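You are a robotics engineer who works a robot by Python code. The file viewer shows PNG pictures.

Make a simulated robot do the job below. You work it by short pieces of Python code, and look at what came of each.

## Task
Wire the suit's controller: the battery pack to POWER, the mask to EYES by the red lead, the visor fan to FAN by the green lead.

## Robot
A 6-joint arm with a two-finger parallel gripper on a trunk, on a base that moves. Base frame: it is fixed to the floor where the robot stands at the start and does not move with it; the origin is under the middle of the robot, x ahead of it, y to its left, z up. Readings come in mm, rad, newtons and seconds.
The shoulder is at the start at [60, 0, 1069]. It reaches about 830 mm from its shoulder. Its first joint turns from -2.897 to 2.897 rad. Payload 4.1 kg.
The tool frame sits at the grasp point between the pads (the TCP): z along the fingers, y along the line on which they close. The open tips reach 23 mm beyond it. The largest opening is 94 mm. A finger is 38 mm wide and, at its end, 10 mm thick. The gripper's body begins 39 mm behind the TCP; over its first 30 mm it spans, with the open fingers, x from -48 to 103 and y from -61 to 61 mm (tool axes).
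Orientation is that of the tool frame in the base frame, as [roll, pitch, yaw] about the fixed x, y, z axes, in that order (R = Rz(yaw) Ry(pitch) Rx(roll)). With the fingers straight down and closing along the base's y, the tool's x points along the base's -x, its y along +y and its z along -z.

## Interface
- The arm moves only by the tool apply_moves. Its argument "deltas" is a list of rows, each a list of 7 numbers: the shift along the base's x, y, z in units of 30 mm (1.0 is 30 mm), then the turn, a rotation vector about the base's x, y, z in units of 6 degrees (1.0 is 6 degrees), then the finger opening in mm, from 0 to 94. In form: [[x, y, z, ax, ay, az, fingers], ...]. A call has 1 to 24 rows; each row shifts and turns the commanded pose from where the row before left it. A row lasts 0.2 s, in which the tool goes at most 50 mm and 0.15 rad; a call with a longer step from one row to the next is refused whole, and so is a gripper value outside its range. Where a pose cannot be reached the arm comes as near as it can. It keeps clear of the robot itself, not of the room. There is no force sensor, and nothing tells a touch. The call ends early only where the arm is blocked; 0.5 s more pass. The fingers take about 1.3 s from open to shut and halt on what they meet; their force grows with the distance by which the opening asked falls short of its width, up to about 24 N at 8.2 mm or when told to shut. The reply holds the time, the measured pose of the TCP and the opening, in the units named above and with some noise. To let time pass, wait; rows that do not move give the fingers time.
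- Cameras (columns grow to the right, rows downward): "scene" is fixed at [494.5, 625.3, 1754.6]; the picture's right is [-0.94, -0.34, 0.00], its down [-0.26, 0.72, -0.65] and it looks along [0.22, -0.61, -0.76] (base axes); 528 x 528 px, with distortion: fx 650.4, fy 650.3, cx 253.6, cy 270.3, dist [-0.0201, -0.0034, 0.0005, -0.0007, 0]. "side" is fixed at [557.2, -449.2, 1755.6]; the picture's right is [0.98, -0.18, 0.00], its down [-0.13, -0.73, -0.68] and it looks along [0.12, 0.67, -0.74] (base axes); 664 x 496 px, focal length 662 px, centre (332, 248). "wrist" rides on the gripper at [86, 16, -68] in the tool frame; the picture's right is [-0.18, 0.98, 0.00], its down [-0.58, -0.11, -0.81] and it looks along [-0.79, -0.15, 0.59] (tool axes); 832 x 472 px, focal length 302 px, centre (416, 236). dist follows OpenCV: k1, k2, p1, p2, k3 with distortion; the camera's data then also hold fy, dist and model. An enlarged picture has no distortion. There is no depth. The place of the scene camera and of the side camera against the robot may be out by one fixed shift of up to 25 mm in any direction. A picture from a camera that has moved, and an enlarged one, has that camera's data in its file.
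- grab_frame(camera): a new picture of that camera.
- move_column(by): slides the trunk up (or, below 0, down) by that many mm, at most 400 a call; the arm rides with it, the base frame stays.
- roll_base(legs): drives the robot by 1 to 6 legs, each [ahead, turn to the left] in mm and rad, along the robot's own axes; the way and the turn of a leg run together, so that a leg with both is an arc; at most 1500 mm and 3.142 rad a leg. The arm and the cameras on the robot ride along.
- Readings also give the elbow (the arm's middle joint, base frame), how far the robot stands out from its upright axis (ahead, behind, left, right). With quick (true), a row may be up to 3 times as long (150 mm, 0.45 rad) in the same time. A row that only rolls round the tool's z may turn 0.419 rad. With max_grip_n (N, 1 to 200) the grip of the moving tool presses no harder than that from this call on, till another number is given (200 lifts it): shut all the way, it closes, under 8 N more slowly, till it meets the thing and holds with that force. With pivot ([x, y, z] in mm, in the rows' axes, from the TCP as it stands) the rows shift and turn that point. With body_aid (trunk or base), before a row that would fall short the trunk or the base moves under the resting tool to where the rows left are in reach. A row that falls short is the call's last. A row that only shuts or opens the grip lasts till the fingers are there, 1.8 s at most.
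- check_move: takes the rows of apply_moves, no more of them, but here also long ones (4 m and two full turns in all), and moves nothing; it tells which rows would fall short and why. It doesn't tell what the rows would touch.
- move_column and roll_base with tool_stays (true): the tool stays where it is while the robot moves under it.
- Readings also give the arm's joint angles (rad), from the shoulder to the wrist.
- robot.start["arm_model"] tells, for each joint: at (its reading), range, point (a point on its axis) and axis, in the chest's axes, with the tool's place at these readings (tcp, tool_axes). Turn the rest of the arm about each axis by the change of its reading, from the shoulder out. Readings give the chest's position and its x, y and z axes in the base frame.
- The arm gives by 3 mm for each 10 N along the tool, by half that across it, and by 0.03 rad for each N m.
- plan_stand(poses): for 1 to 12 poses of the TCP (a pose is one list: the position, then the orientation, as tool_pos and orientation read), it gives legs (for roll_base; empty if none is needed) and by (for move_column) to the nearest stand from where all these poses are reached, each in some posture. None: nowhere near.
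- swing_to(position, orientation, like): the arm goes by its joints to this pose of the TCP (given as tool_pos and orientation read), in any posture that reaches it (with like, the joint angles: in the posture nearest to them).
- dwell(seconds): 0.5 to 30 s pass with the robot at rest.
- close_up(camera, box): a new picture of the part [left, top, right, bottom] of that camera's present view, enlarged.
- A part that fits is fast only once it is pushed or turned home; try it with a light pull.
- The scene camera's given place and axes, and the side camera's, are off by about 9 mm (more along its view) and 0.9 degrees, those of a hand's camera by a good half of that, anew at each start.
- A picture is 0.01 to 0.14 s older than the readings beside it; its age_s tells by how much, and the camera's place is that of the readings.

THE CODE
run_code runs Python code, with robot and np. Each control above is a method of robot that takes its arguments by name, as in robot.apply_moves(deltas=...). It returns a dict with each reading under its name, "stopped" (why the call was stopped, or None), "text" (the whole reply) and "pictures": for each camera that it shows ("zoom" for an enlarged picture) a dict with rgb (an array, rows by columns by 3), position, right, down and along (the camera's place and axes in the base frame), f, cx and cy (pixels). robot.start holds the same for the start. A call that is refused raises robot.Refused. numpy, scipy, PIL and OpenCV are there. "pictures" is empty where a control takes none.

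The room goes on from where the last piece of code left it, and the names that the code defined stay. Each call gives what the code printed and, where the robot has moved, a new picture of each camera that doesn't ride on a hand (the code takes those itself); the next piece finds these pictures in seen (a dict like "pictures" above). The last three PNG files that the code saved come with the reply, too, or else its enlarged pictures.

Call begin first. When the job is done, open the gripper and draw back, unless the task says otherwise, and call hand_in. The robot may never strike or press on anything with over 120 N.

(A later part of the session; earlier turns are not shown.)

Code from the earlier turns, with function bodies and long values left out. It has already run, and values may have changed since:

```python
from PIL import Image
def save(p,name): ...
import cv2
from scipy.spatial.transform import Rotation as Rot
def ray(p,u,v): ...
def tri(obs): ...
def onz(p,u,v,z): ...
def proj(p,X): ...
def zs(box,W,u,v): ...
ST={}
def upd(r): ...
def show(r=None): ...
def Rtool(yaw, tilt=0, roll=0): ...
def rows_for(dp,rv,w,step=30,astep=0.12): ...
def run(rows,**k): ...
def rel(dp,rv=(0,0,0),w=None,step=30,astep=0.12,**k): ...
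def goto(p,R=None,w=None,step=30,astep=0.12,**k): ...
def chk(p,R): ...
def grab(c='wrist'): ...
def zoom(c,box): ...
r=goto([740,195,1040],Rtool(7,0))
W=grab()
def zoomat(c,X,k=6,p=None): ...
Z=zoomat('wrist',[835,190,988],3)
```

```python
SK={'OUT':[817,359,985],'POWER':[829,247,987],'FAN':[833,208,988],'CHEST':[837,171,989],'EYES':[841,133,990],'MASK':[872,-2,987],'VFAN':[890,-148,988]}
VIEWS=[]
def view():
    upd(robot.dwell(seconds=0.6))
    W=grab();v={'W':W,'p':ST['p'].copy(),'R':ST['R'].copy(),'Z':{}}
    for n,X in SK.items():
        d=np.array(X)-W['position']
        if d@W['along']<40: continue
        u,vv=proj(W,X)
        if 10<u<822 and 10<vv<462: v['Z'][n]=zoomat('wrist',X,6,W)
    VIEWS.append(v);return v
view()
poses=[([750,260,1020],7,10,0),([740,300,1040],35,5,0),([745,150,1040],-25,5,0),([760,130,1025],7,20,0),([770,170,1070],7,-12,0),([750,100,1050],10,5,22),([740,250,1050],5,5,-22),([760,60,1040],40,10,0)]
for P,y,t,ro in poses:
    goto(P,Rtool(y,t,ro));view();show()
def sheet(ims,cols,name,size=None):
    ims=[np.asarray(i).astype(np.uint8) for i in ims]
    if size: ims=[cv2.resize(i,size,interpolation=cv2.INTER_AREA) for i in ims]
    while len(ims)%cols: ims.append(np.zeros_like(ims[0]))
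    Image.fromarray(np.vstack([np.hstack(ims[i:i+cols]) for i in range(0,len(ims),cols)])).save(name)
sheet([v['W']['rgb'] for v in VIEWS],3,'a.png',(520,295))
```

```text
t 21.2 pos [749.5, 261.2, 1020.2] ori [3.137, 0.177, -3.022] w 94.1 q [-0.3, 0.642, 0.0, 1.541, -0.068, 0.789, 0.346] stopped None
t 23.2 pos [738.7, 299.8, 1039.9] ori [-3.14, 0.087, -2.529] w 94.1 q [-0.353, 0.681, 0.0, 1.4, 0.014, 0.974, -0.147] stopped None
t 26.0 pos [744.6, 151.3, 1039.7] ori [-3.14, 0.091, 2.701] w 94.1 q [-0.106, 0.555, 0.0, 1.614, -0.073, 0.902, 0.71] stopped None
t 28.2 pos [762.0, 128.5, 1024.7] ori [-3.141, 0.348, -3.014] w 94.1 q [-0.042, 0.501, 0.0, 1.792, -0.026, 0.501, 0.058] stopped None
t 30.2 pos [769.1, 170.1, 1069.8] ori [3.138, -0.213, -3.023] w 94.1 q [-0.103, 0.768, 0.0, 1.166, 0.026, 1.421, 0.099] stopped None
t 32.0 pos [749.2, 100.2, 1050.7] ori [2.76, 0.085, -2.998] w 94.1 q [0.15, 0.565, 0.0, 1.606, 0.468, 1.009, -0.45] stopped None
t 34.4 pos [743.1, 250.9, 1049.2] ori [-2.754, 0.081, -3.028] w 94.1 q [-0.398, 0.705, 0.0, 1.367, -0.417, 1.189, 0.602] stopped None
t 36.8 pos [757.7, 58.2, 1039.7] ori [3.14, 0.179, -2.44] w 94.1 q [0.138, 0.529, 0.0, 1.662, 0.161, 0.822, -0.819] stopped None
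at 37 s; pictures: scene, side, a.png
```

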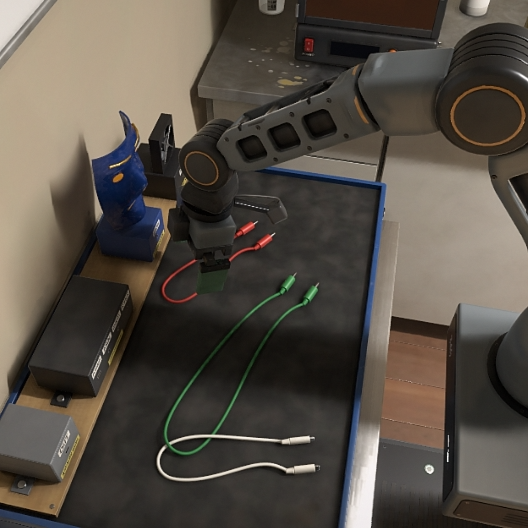

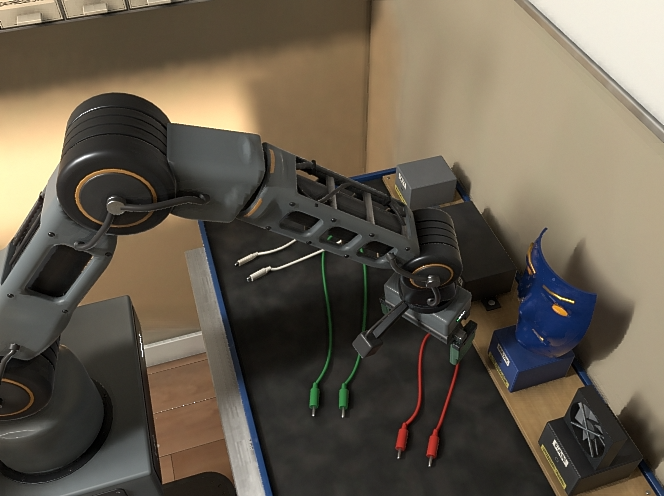

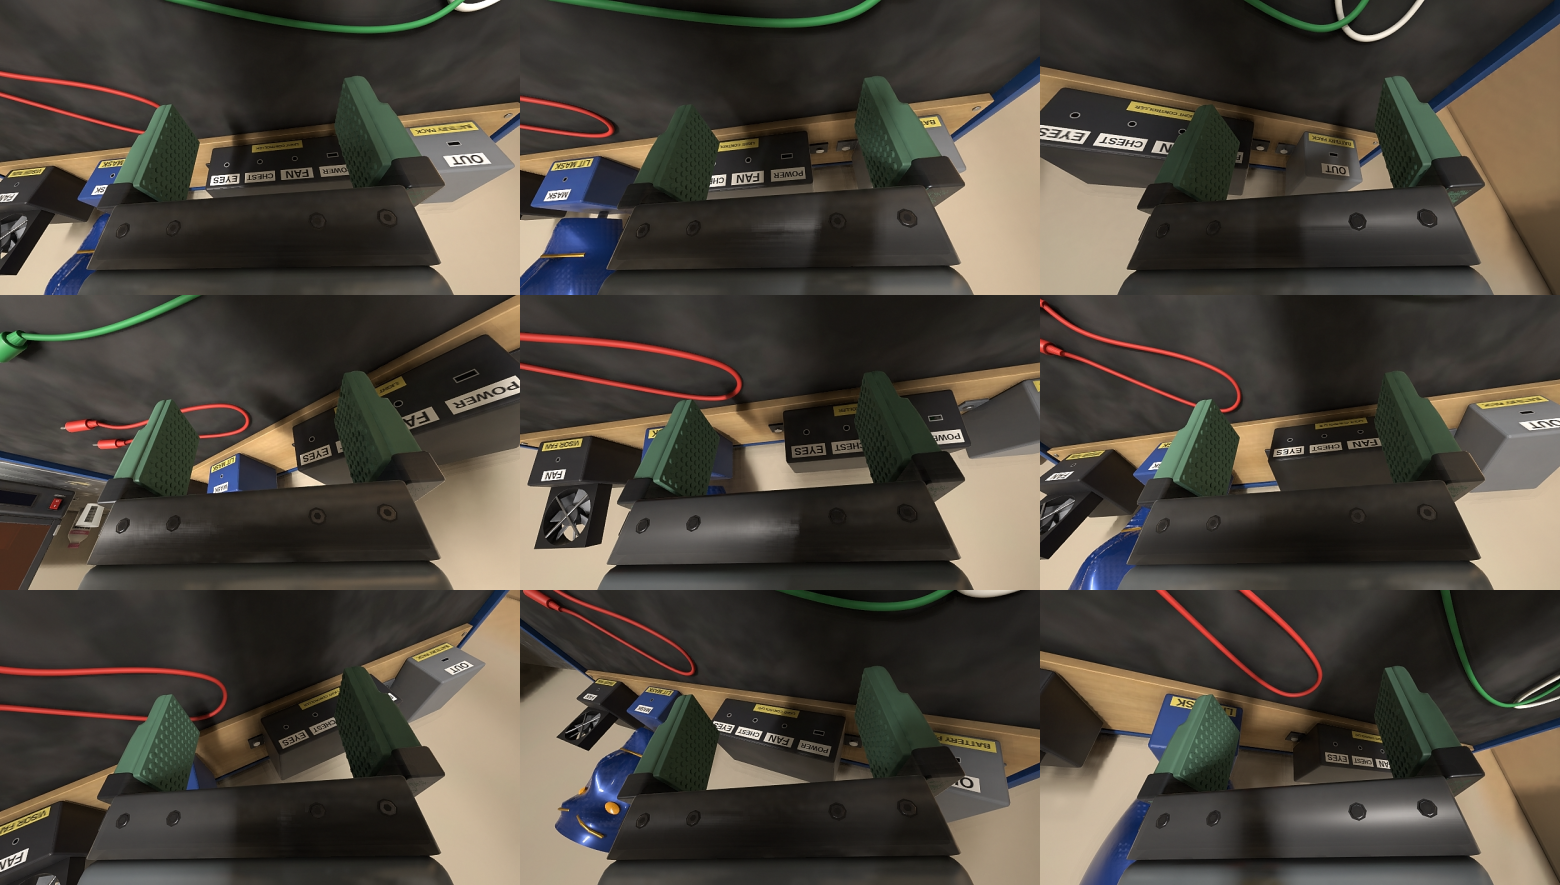

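```python
YAW=7.0
def axes(yaw):
    a=np.radians(yaw);return np.array([np.cos(a),np.sin(a),0]),np.array([-np.sin(a),np.cos(a),0]),np.array([0,0,1.])
def projN(p,X):
    d=X-np.array(p['position']);z=d@p['along']
    return p['cx']+p['f']*(d@p['right'])/z,p['cy']+p['f']*(d@p['down'])/z
def rectify(p,C,eu,ev,w,h,s):
    uu,vv=np.meshgrid((np.arange(int(w/s))+.5)*s-w/2,(np.arange(int(h/s))+.5)*s-h/2)
    X=np.array(C)+uu[...,None]*eu+vv[...,None]*ev
    a,b=projN(p,X)
    return cv2.remap(np.asarray(p['rgb']).astype(np.uint8),(a-.5).astype(np.float32),(b-.5).astype(np.float32),cv2.INTER_LINEAR)
N,L,U=axes(YAW)
ims=[]
for v in VIEWS:
    for n in SK:
        ims.append(rectify(v['Z'][n],SK[n],-L,-U,40,30,0.2) if n in v['Z'] else np.zeros((150,200,3)))
sheet(ims,7,'a.png')
```

```text
at 37 s; pictures: a.png
```

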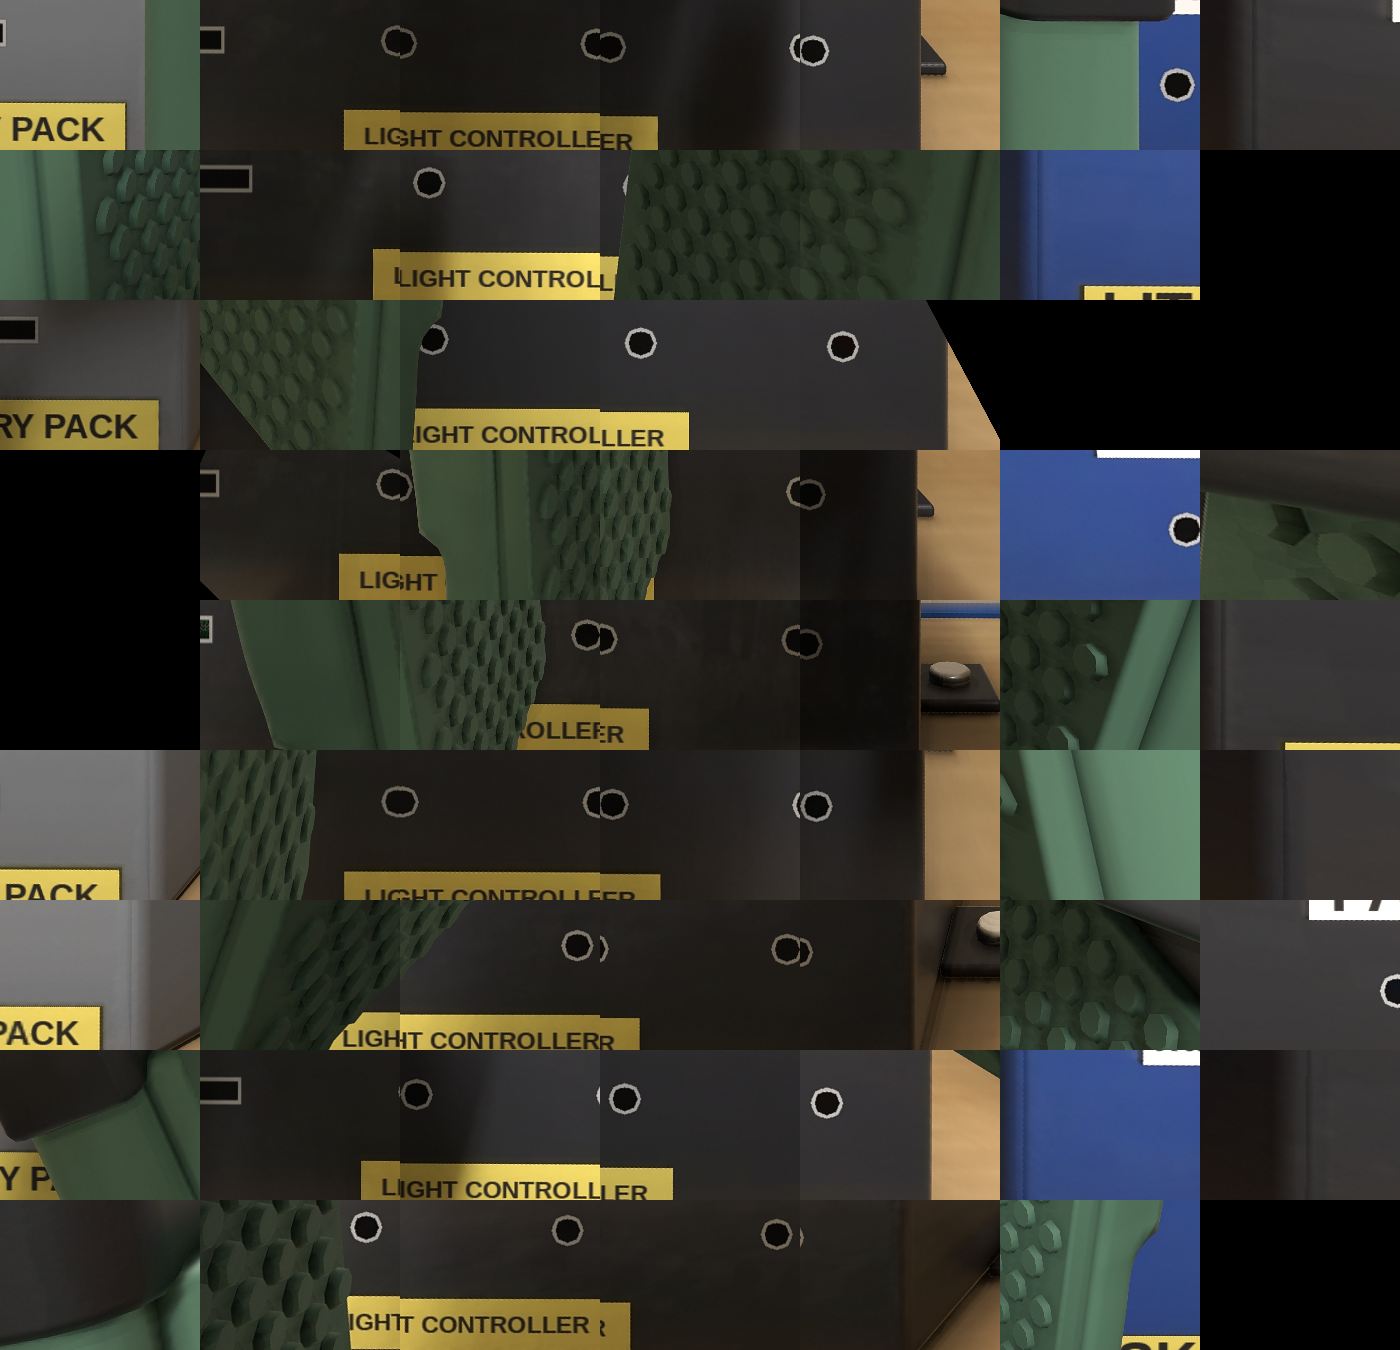

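```python
SK={'OUT':[814,383,993],'POWER':[826,268,994],'FAN':[831,228,994],'CHEST':[835,190,994],'EYES':[839,151,994],'MASK':[866,-18,990],'VFAN':[884,-168,990]}
def templ(kind,s):
    n=int(round(9/s))|1; m=int(round((16 if kind=='u' else 9)/s))|1
    k=4
    x=((np.arange(m*k)+.5)/k-m/2)*s;y=((np.arange(n*k)+.5)/k-n/2)*s
    X,Y=np.meshgrid(x,y);T=np.full(X.shape,.3)
    if kind=='u':
        T[(abs(X)<6.2)&(abs(Y)<2.85)]=1;T[(abs(X)<5.4)&(abs(Y)<2.05)]=0
    else:
        r=np.hypot(X,Y);T[r<3.1]=1;T[r<2.35]=0
    return cv2.resize(T.astype(np.float32),(m,n),interpolation=cv2.INTER_AREA)
def detect(Z,C,kind,w=36,h=28,s=0.1):
    im=rectify(Z,C,-L,-U,w,h,s);g=cv2.cvtColor(im,cv2.COLOR_RGB2GRAY).astype(np.float32)
    T=templ(kind,s);res=cv2.matchTemplate(g,T,cv2.TM_CCOEFF_NORMED)
    _,mx,_,(i,j)=cv2.minMaxLoc(res)
    def sub(a,b,c): d=a-2*b+c; return 0 if d==0 else .5*(a-c)/d
    di=sub(*res[j,i-1:i+2]) if 0<i<res.shape[1]-1 else 0
    dj=sub(*res[j-1:j+2,i]) if 0<j<res.shape[0]-1 else 0
    cu=i+di+T.shape[1]/2;cv_=j+dj+T.shape[0]/2
    X=np.array(C)-L*(cu*s-w/2)-U*(cv_*s-h/2)
    im=im.copy();cv2.drawMarker(im,(int(cu),int(cv_)),(255,0,0),0,14,1);cv2.putText(im,'%.2f'%mx,(5,25),0,.9,(255,255,0),2)
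    return mx,proj(Z,X),im
def alldet():
    global OBS
    OBS=[];ims=[]
    for k,v in enumerate(VIEWS):
        for n in SK:
            if n in v['Z']:
                mx,uv,im=detect(v['Z'][n],SK[n],'u' if n in('OUT','POWER') else 'r')
                if mx>0.7: OBS.append((k,n,uv,mx))
                ims.append(im)
            else: ims.append(np.zeros((280,360,3)))
    sheet(ims,7,'a.png',(180,140))
alldet()
```

```text
at 37 s; pictures: a.png
```

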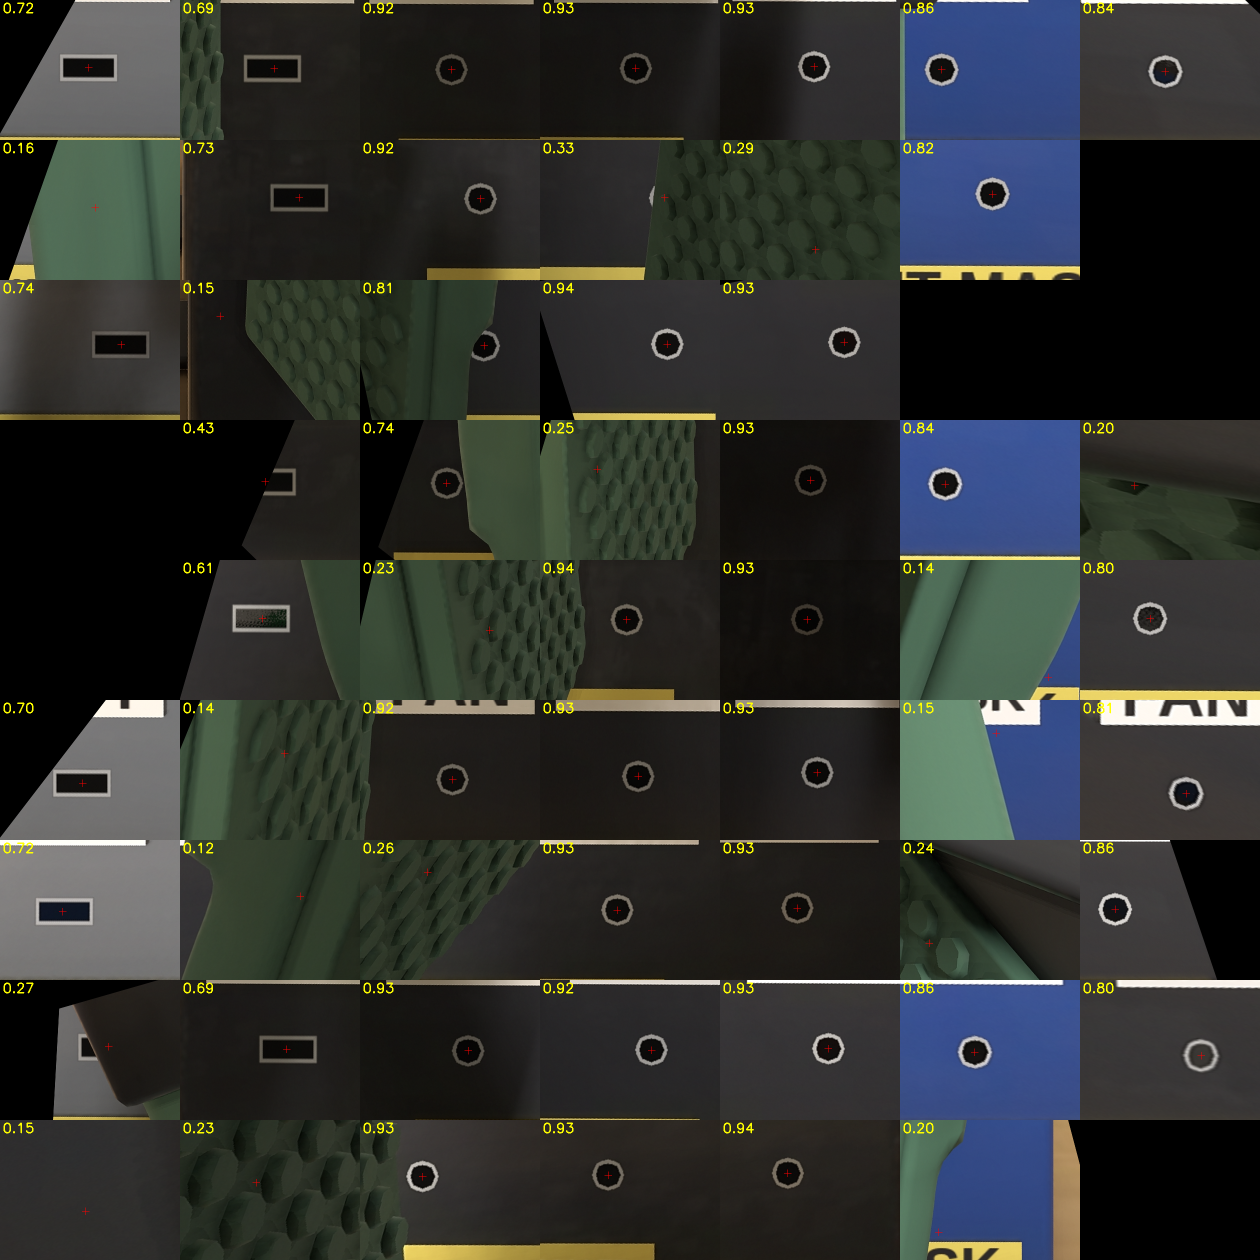

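```python
from scipy.optimize import least_squares
def templ(kind,s):
    n=int(round(9/s))|1; m=int(round((15 if kind=='u' else 9)/s))|1
    k=4
    x=((np.arange(m*k)+.5)/k-m/2)*s;y=((np.arange(n*k)+.5)/k-n/2)*s
    X,Y=np.meshgrid(x,y);T=np.full(X.shape,.3)
    if kind=='u':
        T[(abs(X)<5.6)&(abs(Y)<2.6)]=1;T[(abs(X)<4.85)&(abs(Y)<1.85)]=0
    else:
        r=np.hypot(X,Y);T[r<3.1]=1;T[r<2.35]=0
    return cv2.resize(T.astype(np.float32),(m,n),interpolation=cv2.INTER_AREA)
alldet()
def corr(p,c):
    Rn=np.array([p['right'],p['down'],p['along']]).T
    u_,_,vt=np.linalg.svd(Rn);Rn=u_@vt
    Rc=Rn@Rot.from_rotvec(np.array(c[3:6])).as_matrix()
    q=dict(p);q['position']=np.array(p['position'])+Rn@np.array(c[:3]);q['right'],q['down'],q['along']=Rc.T
    if len(c)>6:q['f']=p['f']*(1+c[6])
    return q
names=list(SK)
def resid(x,nc):
    c=x[:nc];P=x[nc:].reshape(-1,3);out=[]
    for k,n,uv,mx in OBS:
        q=corr(VIEWS[k]['Z'][n],c);X=P[names.index(n)]
        out+=list((proj(q,X)-uv)*((X-q['position'])@q['along'])/q['f'])
    return np.array(out)
OBS=[o for o in OBS if not(o[0]==2 and o[1]=='FAN')]
for nc in (6,7):
    s=least_squares(resid,np.r_[np.zeros(nc),np.array([SK[n] for n in names],float).ravel()],args=(nc,),loss='soft_l1',f_scale=.3,x_scale='jac')
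    print(nc,s.x[:3],np.degrees(s.x[3:6]),s.x[6:nc]*100,'rms',np.sqrt(np.mean(s.fun**2)))
    print(dict(zip(names,s.x[nc:].reshape(-1,3))))
    if nc==6: s6=s
for o,rr in zip(OBS,s6.fun.reshape(-1,2)): print(o[0],o[1],rr)
```

```text
6 [ 1.38 -4.23  6.15] [-0.34  0.   -0.29] [] rms 0.6753679320782309
{'OUT': array([807.52, 372.74, 993.52]), 'POWER': array([821.6 , 263.86, 993.89]), 'FAN': array([825.15, 226.16, 994.72]), 'CHEST': array([829.7 , 189.5 , 994.67]), 'EYES': array([834.17, 152.69, 994.86]), 'MASK': array([846.42,  14.98, 997.9 ]), 'VFAN': array([ 871.4 , -138.8 ,  994.34])}
7 [ 1.24 -4.82  7.3 ] [-0.44  0.09 -0.31] [-0.72] rms 0.676184457537826
{'OUT': array([806.61, 372.43, 994.01]), 'POWER': array([821.33, 264.03, 993.66]), 'FAN': array([824.61, 226.34, 994.77]), 'CHEST': array([829.37, 189.81, 994.54]), 'EYES': array([834.03, 153.02, 994.63]), 'MASK': array([846.59,  14.81, 997.63]), 'VFAN': array([ 870.99, -138.3 ,  994.39])}
0 OUT [-1.11  0.5 ]
0 POWER [-1.78  0.99]
0 FAN [-1.28  1.  ]
0 CHEST [-1.14  0.86]
0 EYES [-1.09  0.9 ]
0 MASK [-0.1   0.59]
0 VFAN [-0.04  0.38]
1 POWER [ 0.19 -1.01]
1 FAN [ 0.38 -0.76]
1 MASK [ 0.11 -0.16]
2 OUT [ 0.09 -1.1 ]
2 CHEST [ 0.19 -0.42]
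2 EYES [ 0.18 -0.3 ]
3 FAN [-0.12 -0.06]
3 EYES [-0.01 -0.29]
3 MASK [ 0.28 -0.9 ]
4 POWER [ 0.31 -0.33]
4 CHEST [ 1.04 -0.05]
4 EYES [0.95 0.11]
4 VFAN [ 0.99 -0.1 ]
5 OUT [0.94 0.02]
5 FAN [0.74 0.08]
5 CHEST [ 0.83 -0.06]
5 EYES [ 0.82 -0.09]
5 VFAN [ 1.3  -0.38]
6 OUT [-0.03 -0.04]
6 CHEST [-0.53  0.5 ]
6 EYES [-0.55  0.55]
6 VFAN [-0.83  0.09]
7 POWER [-0.2   0.33]
7 FAN [-0.39  0.39]
7 CHEST [-0.31  0.3 ]
7 EYES [-0.44  0.33]
7 MASK [-1.81  0.01]
7 VFAN [-0.3   0.04]
8 FAN [ 0.16 -1.06]
8 CHEST [ 0.12 -1.14]
8 EYES [ 0.08 -1.06]
at 37 s; pictures: a.png
```

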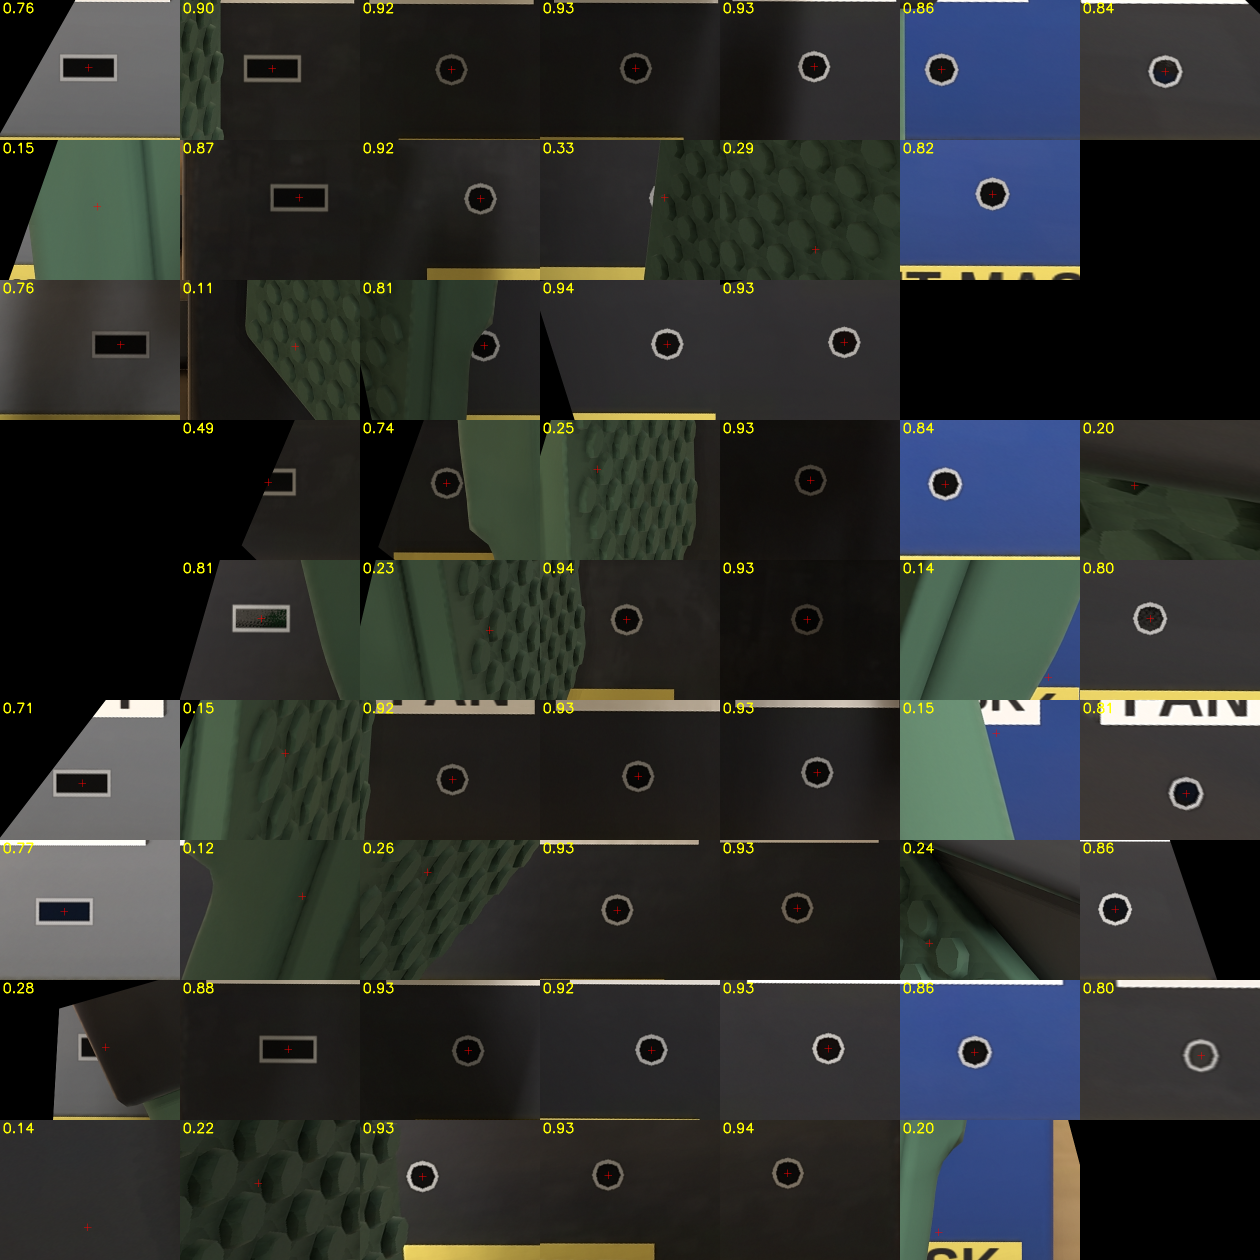

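```python
for v in VIEWS:
    W=v['W'];Rn=np.array([W['right'],W['down'],W['along']]).T
    print(v['R'].T@(W['position']-v['p']),np.degrees(Rot.from_matrix(v['R'].T@Rn@(VIEWS[0]['R'].T@np.array([VIEWS[0]['W'][k] for k in('right','down','along')]).T).T).as_rotvec()), [ (z['position']-W['position']).round(1).tolist() for z in list(v['Z'].values())[:3]])
for i in range(4):
    r=rel([0,0,3*(-1)**i]);show(); r=upd(robot.dwell(seconds=0.5));show()
```

```text
[ 86.27  16.9  -66.69] [-0. -0. -0.] [[0.0, 0.0, 0.0], [0.0, 0.0, 0.0], [0.0, 0.0, 0.0]]
[ 85.69  14.01 -68.09] [ 0.13 -0.1   0.02] [[0.0, 0.0, 0.0], [0.0, 0.0, 0.0], [0.0, 0.0, 0.0]]
[ 83.71  13.88 -67.95] [ 0.11  0.02 -0.15] [[0.0, 0.0, 0.0], [0.0, 0.0, 0.0], [0.0, 0.0, 0.0]]
[ 83.34  15.32 -68.28] [ 0.14  0.03 -0.05] [[0.0, 0.0, 0.0], [0.0, 0.0, 0.0], [0.0, 0.0, 0.0]]
[ 85.14  14.07 -67.17] [0.09 0.07 0.07] [[0.0, 0.0, 0.0], [0.0, 0.0, 0.0], [0.0, 0.0, 0.0]]
[ 84.89  13.93 -69.07] [ 0.19  0.01 -0.02] [[0.0, 0.0, 0.0], [0.0, 0.0, 0.0], [0.0, 0.0, 0.0]]
[ 84.25  14.28 -67.76] [ 0.17  0.11 -0.1 ] [[0.0, 0.0, 0.0], [0.0, 0.0, 0.0], [0.0, 0.0, 0.0]]
[ 85.19  15.39 -68.15] [0.03 0.11 0.05] [[0.0, 0.0, 0.0], [0.0, 0.0, 0.0], [0.0, 0.0, 0.0]]
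[ 84.62  14.93 -69.35] [0.28 0.15 0.05] [[0.0, 0.0, 0.0], [0.0, 0.0, 0.0], [0.0, 0.0, 0.0]]
t 37.2 pos [758.2, 58.4, 1043.1] ori [3.141, 0.179, -2.44] w 94.1 q [0.138, 0.524, 0.0, 1.66, 0.159, 0.829, -0.817] stopped None
t 37.7 pos [758.3, 58.4, 1042.9] ori [3.14, 0.179, -2.44] w 94.1 q [0.138, 0.525, 0.0, 1.66, 0.159, 0.829, -0.817] stopped None
t 38.3 pos [758.4, 58.8, 1039.8] ori [3.14, 0.179, -2.44] w 94.1 q [0.138, 0.531, 0.0, 1.66, 0.161, 0.824, -0.817] stopped None
t 38.8 pos [758.4, 58.7, 1040.0] ori [3.14, 0.179, -2.44] w 94.1 q [0.138, 0.531, 0.0, 1.66, 0.161, 0.824, -0.817] stopped None
t 39.3 pos [758.4, 58.7, 1041.6] ori [3.141, 0.179, -2.44] w 94.1 q [0.138, 0.525, 0.0, 1.658, 0.159, 0.831, -0.815] stopped None
t 39.8 pos [758.5, 58.7, 1041.4] ori [3.141, 0.179, -2.44] w 94.1 q [0.138, 0.525, 0.0, 1.658, 0.159, 0.831, -0.815] stopped None
t 40.4 pos [758.0, 58.9, 1040.4] ori [3.14, 0.179, -2.44] w 94.1 q [0.138, 0.531, 0.0, 1.66, 0.161, 0.824, -0.817] stopped None
t 40.9 pos [757.9, 58.9, 1040.4] ori [3.14, 0.179, -2.44] w 94.1 q [0.138, 0.531, 0.0, 1.66, 0.161, 0.824, -0.817] stopped None
at 41 s; pictures: scene, side
```

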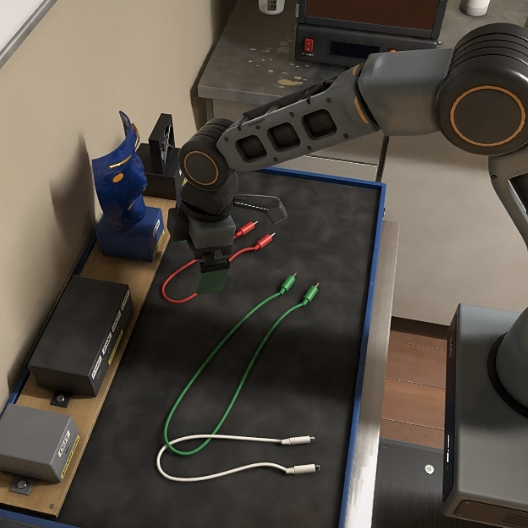

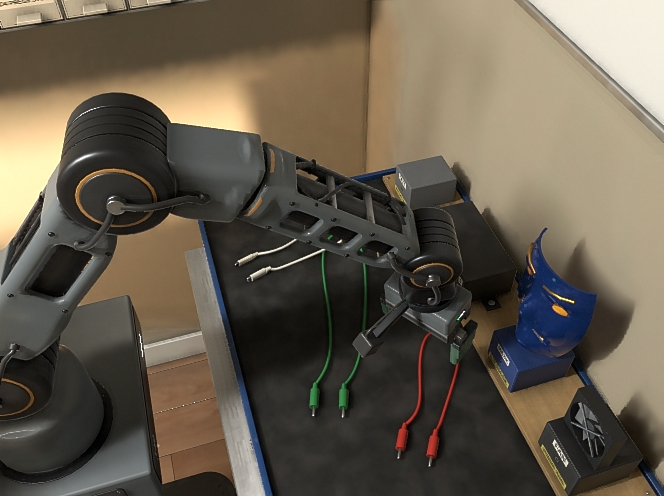

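```python
CM={'p':ST['p'].copy(),'R':ST['R'].copy()}; LOG=[]
def run(rows,**k):
    for i in range(0,len(rows),24):
        ch=[[float(x) for x in q] for q in rows[i:i+24]]
        r=upd(robot.apply_moves(deltas=ch,**k))
        for q in ch:
            CM['p']=CM['p']+np.array(q[:3])*30; CM['R']=Rot.from_rotvec(np.radians(np.array(q[3:6])*6)).as_matrix()@CM['R']
        if r['stopped']:
            print('STOP',r['text']);CM['p']=ST['p'].copy();CM['R']=ST['R'].copy();break
    return r
def goto(p,R=None,w=None,step=30,astep=0.12,**k):
    rv=np.zeros(3) if R is None else Rot.from_matrix(R@CM['R'].T).as_rotvec()
    return rel(np.array(p,float)-CM['p'],rv,w,step,astep,**k)
def err(): return ST['p']-CM['p'],np.degrees(Rot.from_matrix(ST['R']@CM['R'].T).as_rotvec())
SK={n:s6.x[6:].reshape(-1,3)[i] for i,n in enumerate(names)}
C6=s6.x[:6].copy()
def view():
    upd(robot.dwell(seconds=0.6))
    W=grab();v={'W':W,'p':ST['p'].copy(),'R':ST['R'].copy(),'cp':CM['p'].copy(),'cR':CM['R'].copy(),'Z':{}}
    Wc=corr(W,C6)
    for n,X in SK.items():
        d=np.array(X)-W['position']
        if d@W['along']<40: continue
        u,vv=proj(Wc,X)
        if 10<u<822 and 10<vv<330: v['Z'][n]=zoomat('wrist',X,6,Wc)
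    VIEWS.append(v);return v
OLD=VIEWS;VIEWS=[]
poses=[([785,10,1020],7,15,0),([810,-140,1020],7,15,0),([790,-90,1045],-25,5,0),([780,-50,1045],35,10,0),([770,150,1015],7,15,0),([765,170,1060],7,-10,15),([765,235,1015],7,15,0),([745,290,1050],7,0,-20),([750,360,1020],7,15,0),([735,330,1040],40,10,0),([740,240,1040],-25,5,0)]
for P,y,t,ro in poses:
    goto(P,Rtool(y,t,ro));v=view();print(err(),v['cR'].T@(v['W']['position']-v['cp']),list(v['Z']))
sheet([v['W']['rgb'] for v in VIEWS],3,'b.png',(520,295))
```

```text
(array([ 0.5, -1. ,  0.8]), array([-0.03,  0.04, -0.1 ])) [ 85.    15.99 -68.74] ['CHEST', 'EYES', 'MASK', 'VFAN']
(array([ 0.5, -1.6, -1.1]), array([-0.03,  0.04, -0.1 ])) [ 84.51  14.82 -68.4 ] ['MASK', 'VFAN']
(array([-1.7, -0.8, -1.5]), array([ 0.19,  0.06, -0.  ])) [ 83.7   14.43 -67.45] ['MASK', 'VFAN']
(array([ 1.6,  0.2, -0.7]), array([ 0.02,  0.33, -0.15])) [ 84.5   15.55 -68.31] ['OUT', 'POWER', 'FAN', 'CHEST', 'EYES', 'MASK', 'VFAN']
(array([ 0.4, -1.1, -1. ]), array([-0.33,  0.18, -0.  ])) [ 84.06  13.83 -67.45] ['POWER', 'FAN', 'CHEST', 'EYES', 'MASK', 'VFAN']
(array([ 0.9, -2. ,  1.3]), array([0.18, 0.29, 0.18])) [ 83.72  13.59 -69.21] ['OUT', 'POWER', 'FAN', 'CHEST', 'EYES', 'MASK']
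(array([ 0.6, -0.2, -0.2]), array([0.12, 0.18, 0.18])) [ 83.51  14.31 -68.86] ['OUT', 'POWER', 'FAN', 'CHEST', 'EYES', 'MASK']
(array([1., 0., 1.]), array([-0.12,  0.27, -0.09])) [ 83.9   14.92 -67.47] ['OUT', 'POWER', 'FAN', 'CHEST', 'EYES', 'MASK', 'VFAN']
(array([ 1.3, -0.9, -0.4]), array([ 0.12,  0.23, -0.11])) [ 82.85  13.41 -68.27] ['OUT', 'POWER', 'FAN', 'CHEST', 'EYES']
(array([ 0.7, -0.8, -0.2]), array([ 0.09,  0.12, -0.12])) [ 84.55  13.41 -67.61] ['OUT', 'POWER', 'FAN', 'CHEST']
(array([ 1.1,  0.5, -0.1]), array([ 0.16,  0.26, -0.13])) [ 82.41  16.14 -67.34] ['POWER', 'FAN', 'CHEST', 'EYES', 'MASK']
at 65 s; pictures: scene, side, b.png
```

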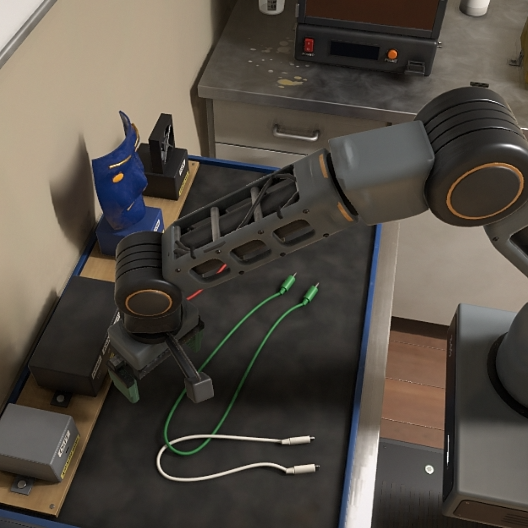

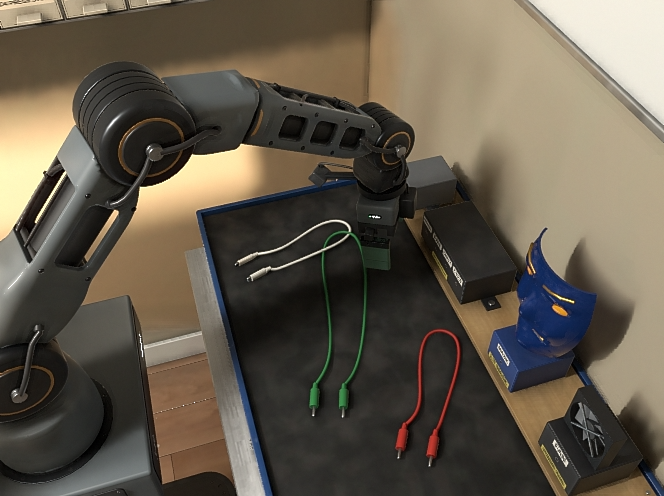

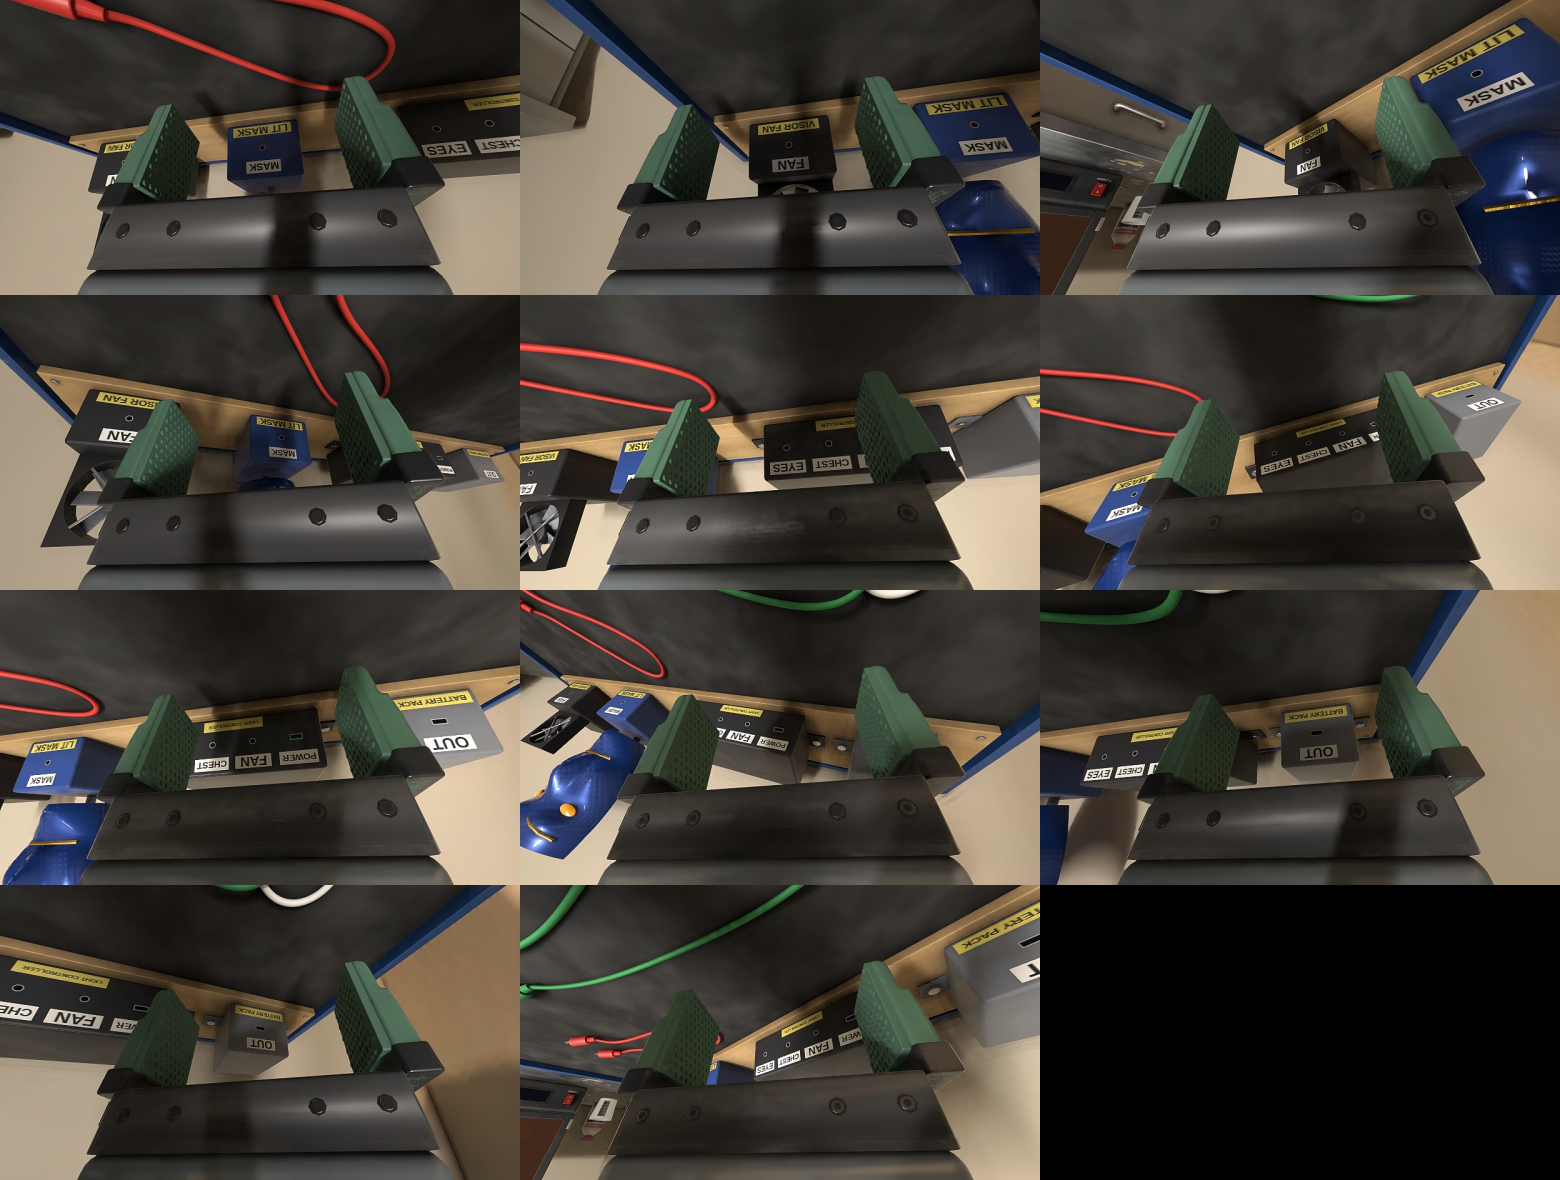

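```python
alldet()
OBS=[o for o in OBS if o[3]>0.78 or (o[1]=='OUT')]
Rtc0=np.mean([v['R'].T@np.array([v['W'][k] for k in('right','down','along')]).T for v in VIEWS+OLD],0)
u_,_,vt=np.linalg.svd(Rtc0);Rtc0=u_@vt
def cam(p,P,R,h):
    q=dict(p);q['position']=P+R@h[:3];Rc=R@Rtc0@Rot.from_rotvec(np.array(h[3:6])).as_matrix();q['right'],q['down'],q['along']=Rc.T;return q
def res2(x,mode):
    h=x[:6];P=x[6:].reshape(-1,3);out=[]
    for k,n,uv,mx in OBS:
        v=VIEWS[k]
        if mode=='cmd': q=cam(v['Z'][n],v['cp'],v['cR'],h)
        elif mode=='tool': q=cam(v['Z'][n],v['p'],v['R'],h)
        else: q=corr(v['Z'][n],np.r_[h[:3]-[85,15,-68],h[3:]])
        X=P[names.index(n)]
        out+=list((proj(q,X)-uv)*((X-q['position'])@q['along'])/q['f'])
    return np.array(out)
SOL={}
for mode in('cmd','tool','cam'):
    s=least_squares(res2,np.r_[85,15,-68,0,0,0,np.array([SK[n] for n in names],float).ravel()],args=(mode,),loss='soft_l1',f_scale=.3,x_scale='jac');SOL[mode]=s
    print(mode,s.x[:3],np.degrees(s.x[3:6]),'rms',np.sqrt(np.mean(s.fun**2)),'med',np.median(abs(s.fun)))
    print(dict(zip(names,s.x[6:].reshape(-1,3))))
for o,rr in zip(OBS,SOL['cmd'].fun.reshape(-1,2)): print(o[0],o[1],rr,round(o[3],2))
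```

```text
cmd [ 81.98  14.88 -63.85] [ 0.4   0.32 -0.24] rms 0.361112041758322 med 0.20768387048386577
{'OUT': array([804.96, 372.76, 996.02]), 'POWER': array([818.24, 264.48, 996.26]), 'FAN': array([823.04, 226.95, 996.33]), 'CHEST': array([827.73, 190.2 , 996.38]), 'EYES': array([832.18, 153.66, 996.37]), 'MASK': array([850.03,  10.64, 996.31]), 'VFAN': array([ 868.15, -133.58,  996.26])}
tool [ 79.85  16.71 -63.31] [ 0.37  0.37 -0.22] rms 0.624666281052107 med 0.204406771619716
{'OUT': array([807.51, 375.17, 995.97]), 'POWER': array([820.62, 266.48, 995.93]), 'FAN': array([826.49, 228.57, 995.66]), 'CHEST': array([830.6 , 191.7 , 995.82]), 'EYES': array([835.25, 154.86, 995.81]), 'MASK': array([853.07,  11.45, 995.47]), 'VFAN': array([ 869.84, -132.05,  995.7 ])}
cam [ 84.51  11.68 -63.13] [-0.03  0.23 -0.15] rms 0.4989526920797875 med 0.2148394495240249
{'OUT': array([805.83, 370.47, 996.26]), 'POWER': array([818.91, 262.52, 996.28]), 'FAN': array([823.25, 225.08, 996.18]), 'CHEST': array([827.39, 188.76, 996.29]), 'EYES': array([831.99, 152.49, 996.12]), 'MASK': array([849.58,   8.87, 996.28]), 'VFAN': array([ 867.67, -134.68,  995.94])}
0 CHEST [0.43 0.42] 0.91
0 EYES [0.71 0.4 ] 0.92
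0 MASK [0.4 0.5] 0.86
1 MASK [-0.06 -0.18] 0.83
1 VFAN [ 0.08 -0.03] 0.94
2 MASK [-0.2  -0.52] 0.8
2 VFAN [ 0.08 -0.03] 0.91
3 OUT [-0.43  0.22] 0.89
3 POWER [-0.08  0.14] 0.94
3 MASK [ 0.05 -0.28] 0.8
3 VFAN [-0.13 -0.59] 0.93
4 CHEST [-0.49 -0.73] 0.91
4 EYES [-0.21 -0.65] 0.91
4 VFAN [0.06 0.54] 0.93
5 OUT [ 0.08 -0.52] 0.83
5 FAN [-0.19 -0.01] 0.87
5 CHEST [-0.31  0.19] 0.88
5 EYES [-0.21  0.15] 0.88
5 MASK [-0.21  0.38] 0.83
6 OUT [ 0.2  -0.29] 0.83
6 POWER [ 0.29 -0.07] 0.9
6 FAN [0.5  0.05] 0.91
6 CHEST [0.57 0.13] 0.86
6 MASK [1.33 0.09] 0.9
7 POWER [-0.01 -0.81] 0.93
7 FAN [ 0.14 -0.53] 0.92
7 CHEST [ 0.1  -0.36] 0.92
7 MASK [-0.21 -0.05] 0.88
8 OUT [-0.33 -0.09] 0.79
8 CHEST [ 0.12 -0.35] 0.92
8 EYES [ 0.23 -0.51] 0.93
9 OUT [-0.05  0.58] 0.8
9 POWER [-0.15  0.19] 0.91
9 FAN [0.04 0.2 ] 0.92
9 CHEST [0.01 0.11] 0.92
10 FAN [-0.33  0.27] 0.9
10 CHEST [-0.21  0.35] 0.91
10 EYES [-0.07  0.27] 0.92
at 65 s; pictures: a.png
```

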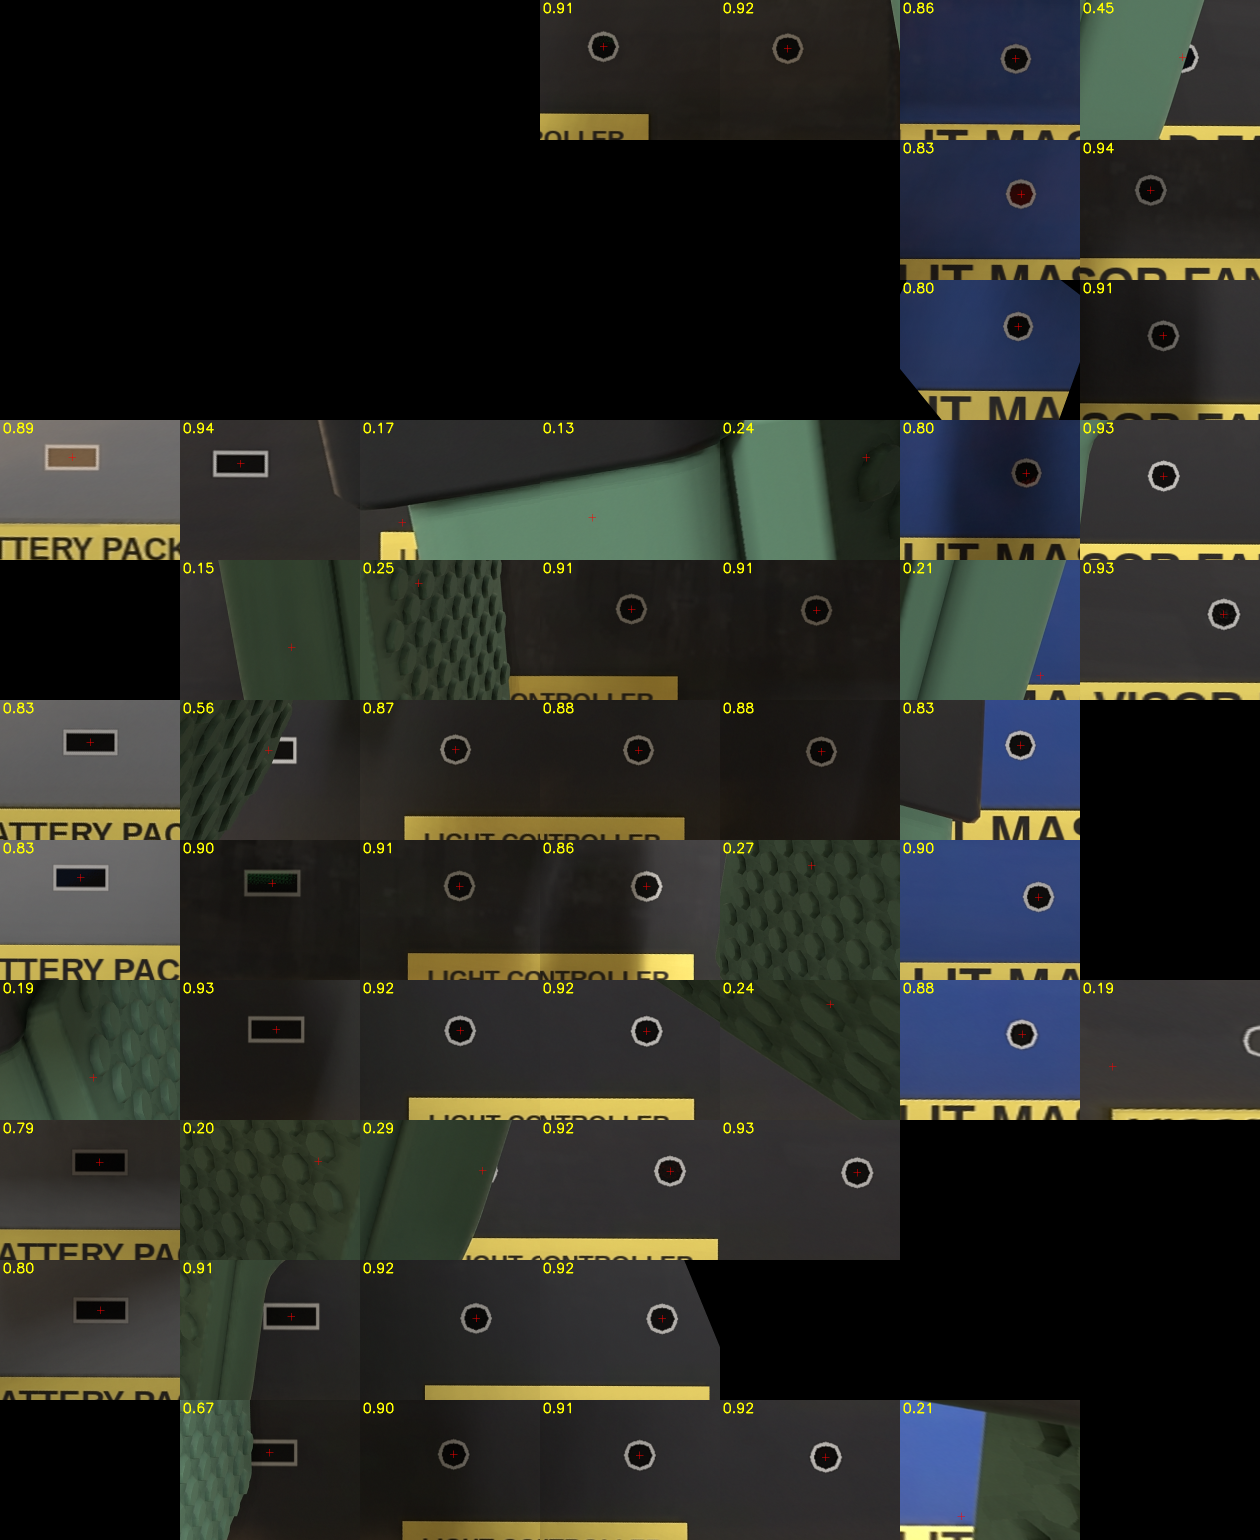

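```python
H=SOL['cmd'].x[:6].copy();SK={n:SOL['cmd'].x[6:].reshape(-1,3)[i] for i,n in enumerate(names)}
YAW=7.1;N,L,U=axes(YAW)
def wc(p): return cam(p,CM['p'],CM['R'],H)
def tc(p): return cam(p,np.zeros(3),np.eye(3),H)
goto([620,230,1100],Rtool(7,0))
FV={}
for w in (94,50,12):
    rel([0,0,0],w=w);upd(robot.dwell(seconds=0.6));show()
    Z=zoom('wrist',[200,100,640,350]);FV[w]=(Z,ST['w'])
    im=np.asarray(Z['rgb']).astype(np.uint8).copy();q=tc(Z)
    for sy in(-1,1):
        for x in(-19,19):
            for z in (23,0,-23):
                u,v=proj(q,[x,sy*ST['w']/2,z]);cv2.drawMarker(im,(int(u),int(v)),(255,0,0),0,10,1)
    Image.fromarray(im).save('f%d.png'%w)
```

```text
t 67.2 pos [621.5, 228.1, 1098.6] ori [-3.141, -0.004, -3.016] w 94.1 q [-0.337, 0.241, 0.0, 1.89, 0.002, 1.016, 0.333] stopped None
t 68.9 pos [621.6, 228.3, 1098.5] ori [-3.141, -0.004, -3.016] w 50.2 q [-0.337, 0.241, 0.0, 1.89, 0.002, 1.016, 0.333] stopped None
t 70.5 pos [621.5, 228.4, 1098.4] ori [-3.141, -0.004, -3.016] w 12.4 q [-0.339, 0.241, 0.0, 1.89, 0.002, 1.016, 0.335] stopped None
at 71 s; pictures: scene, side, f94.png, f50.png, f12.png
```

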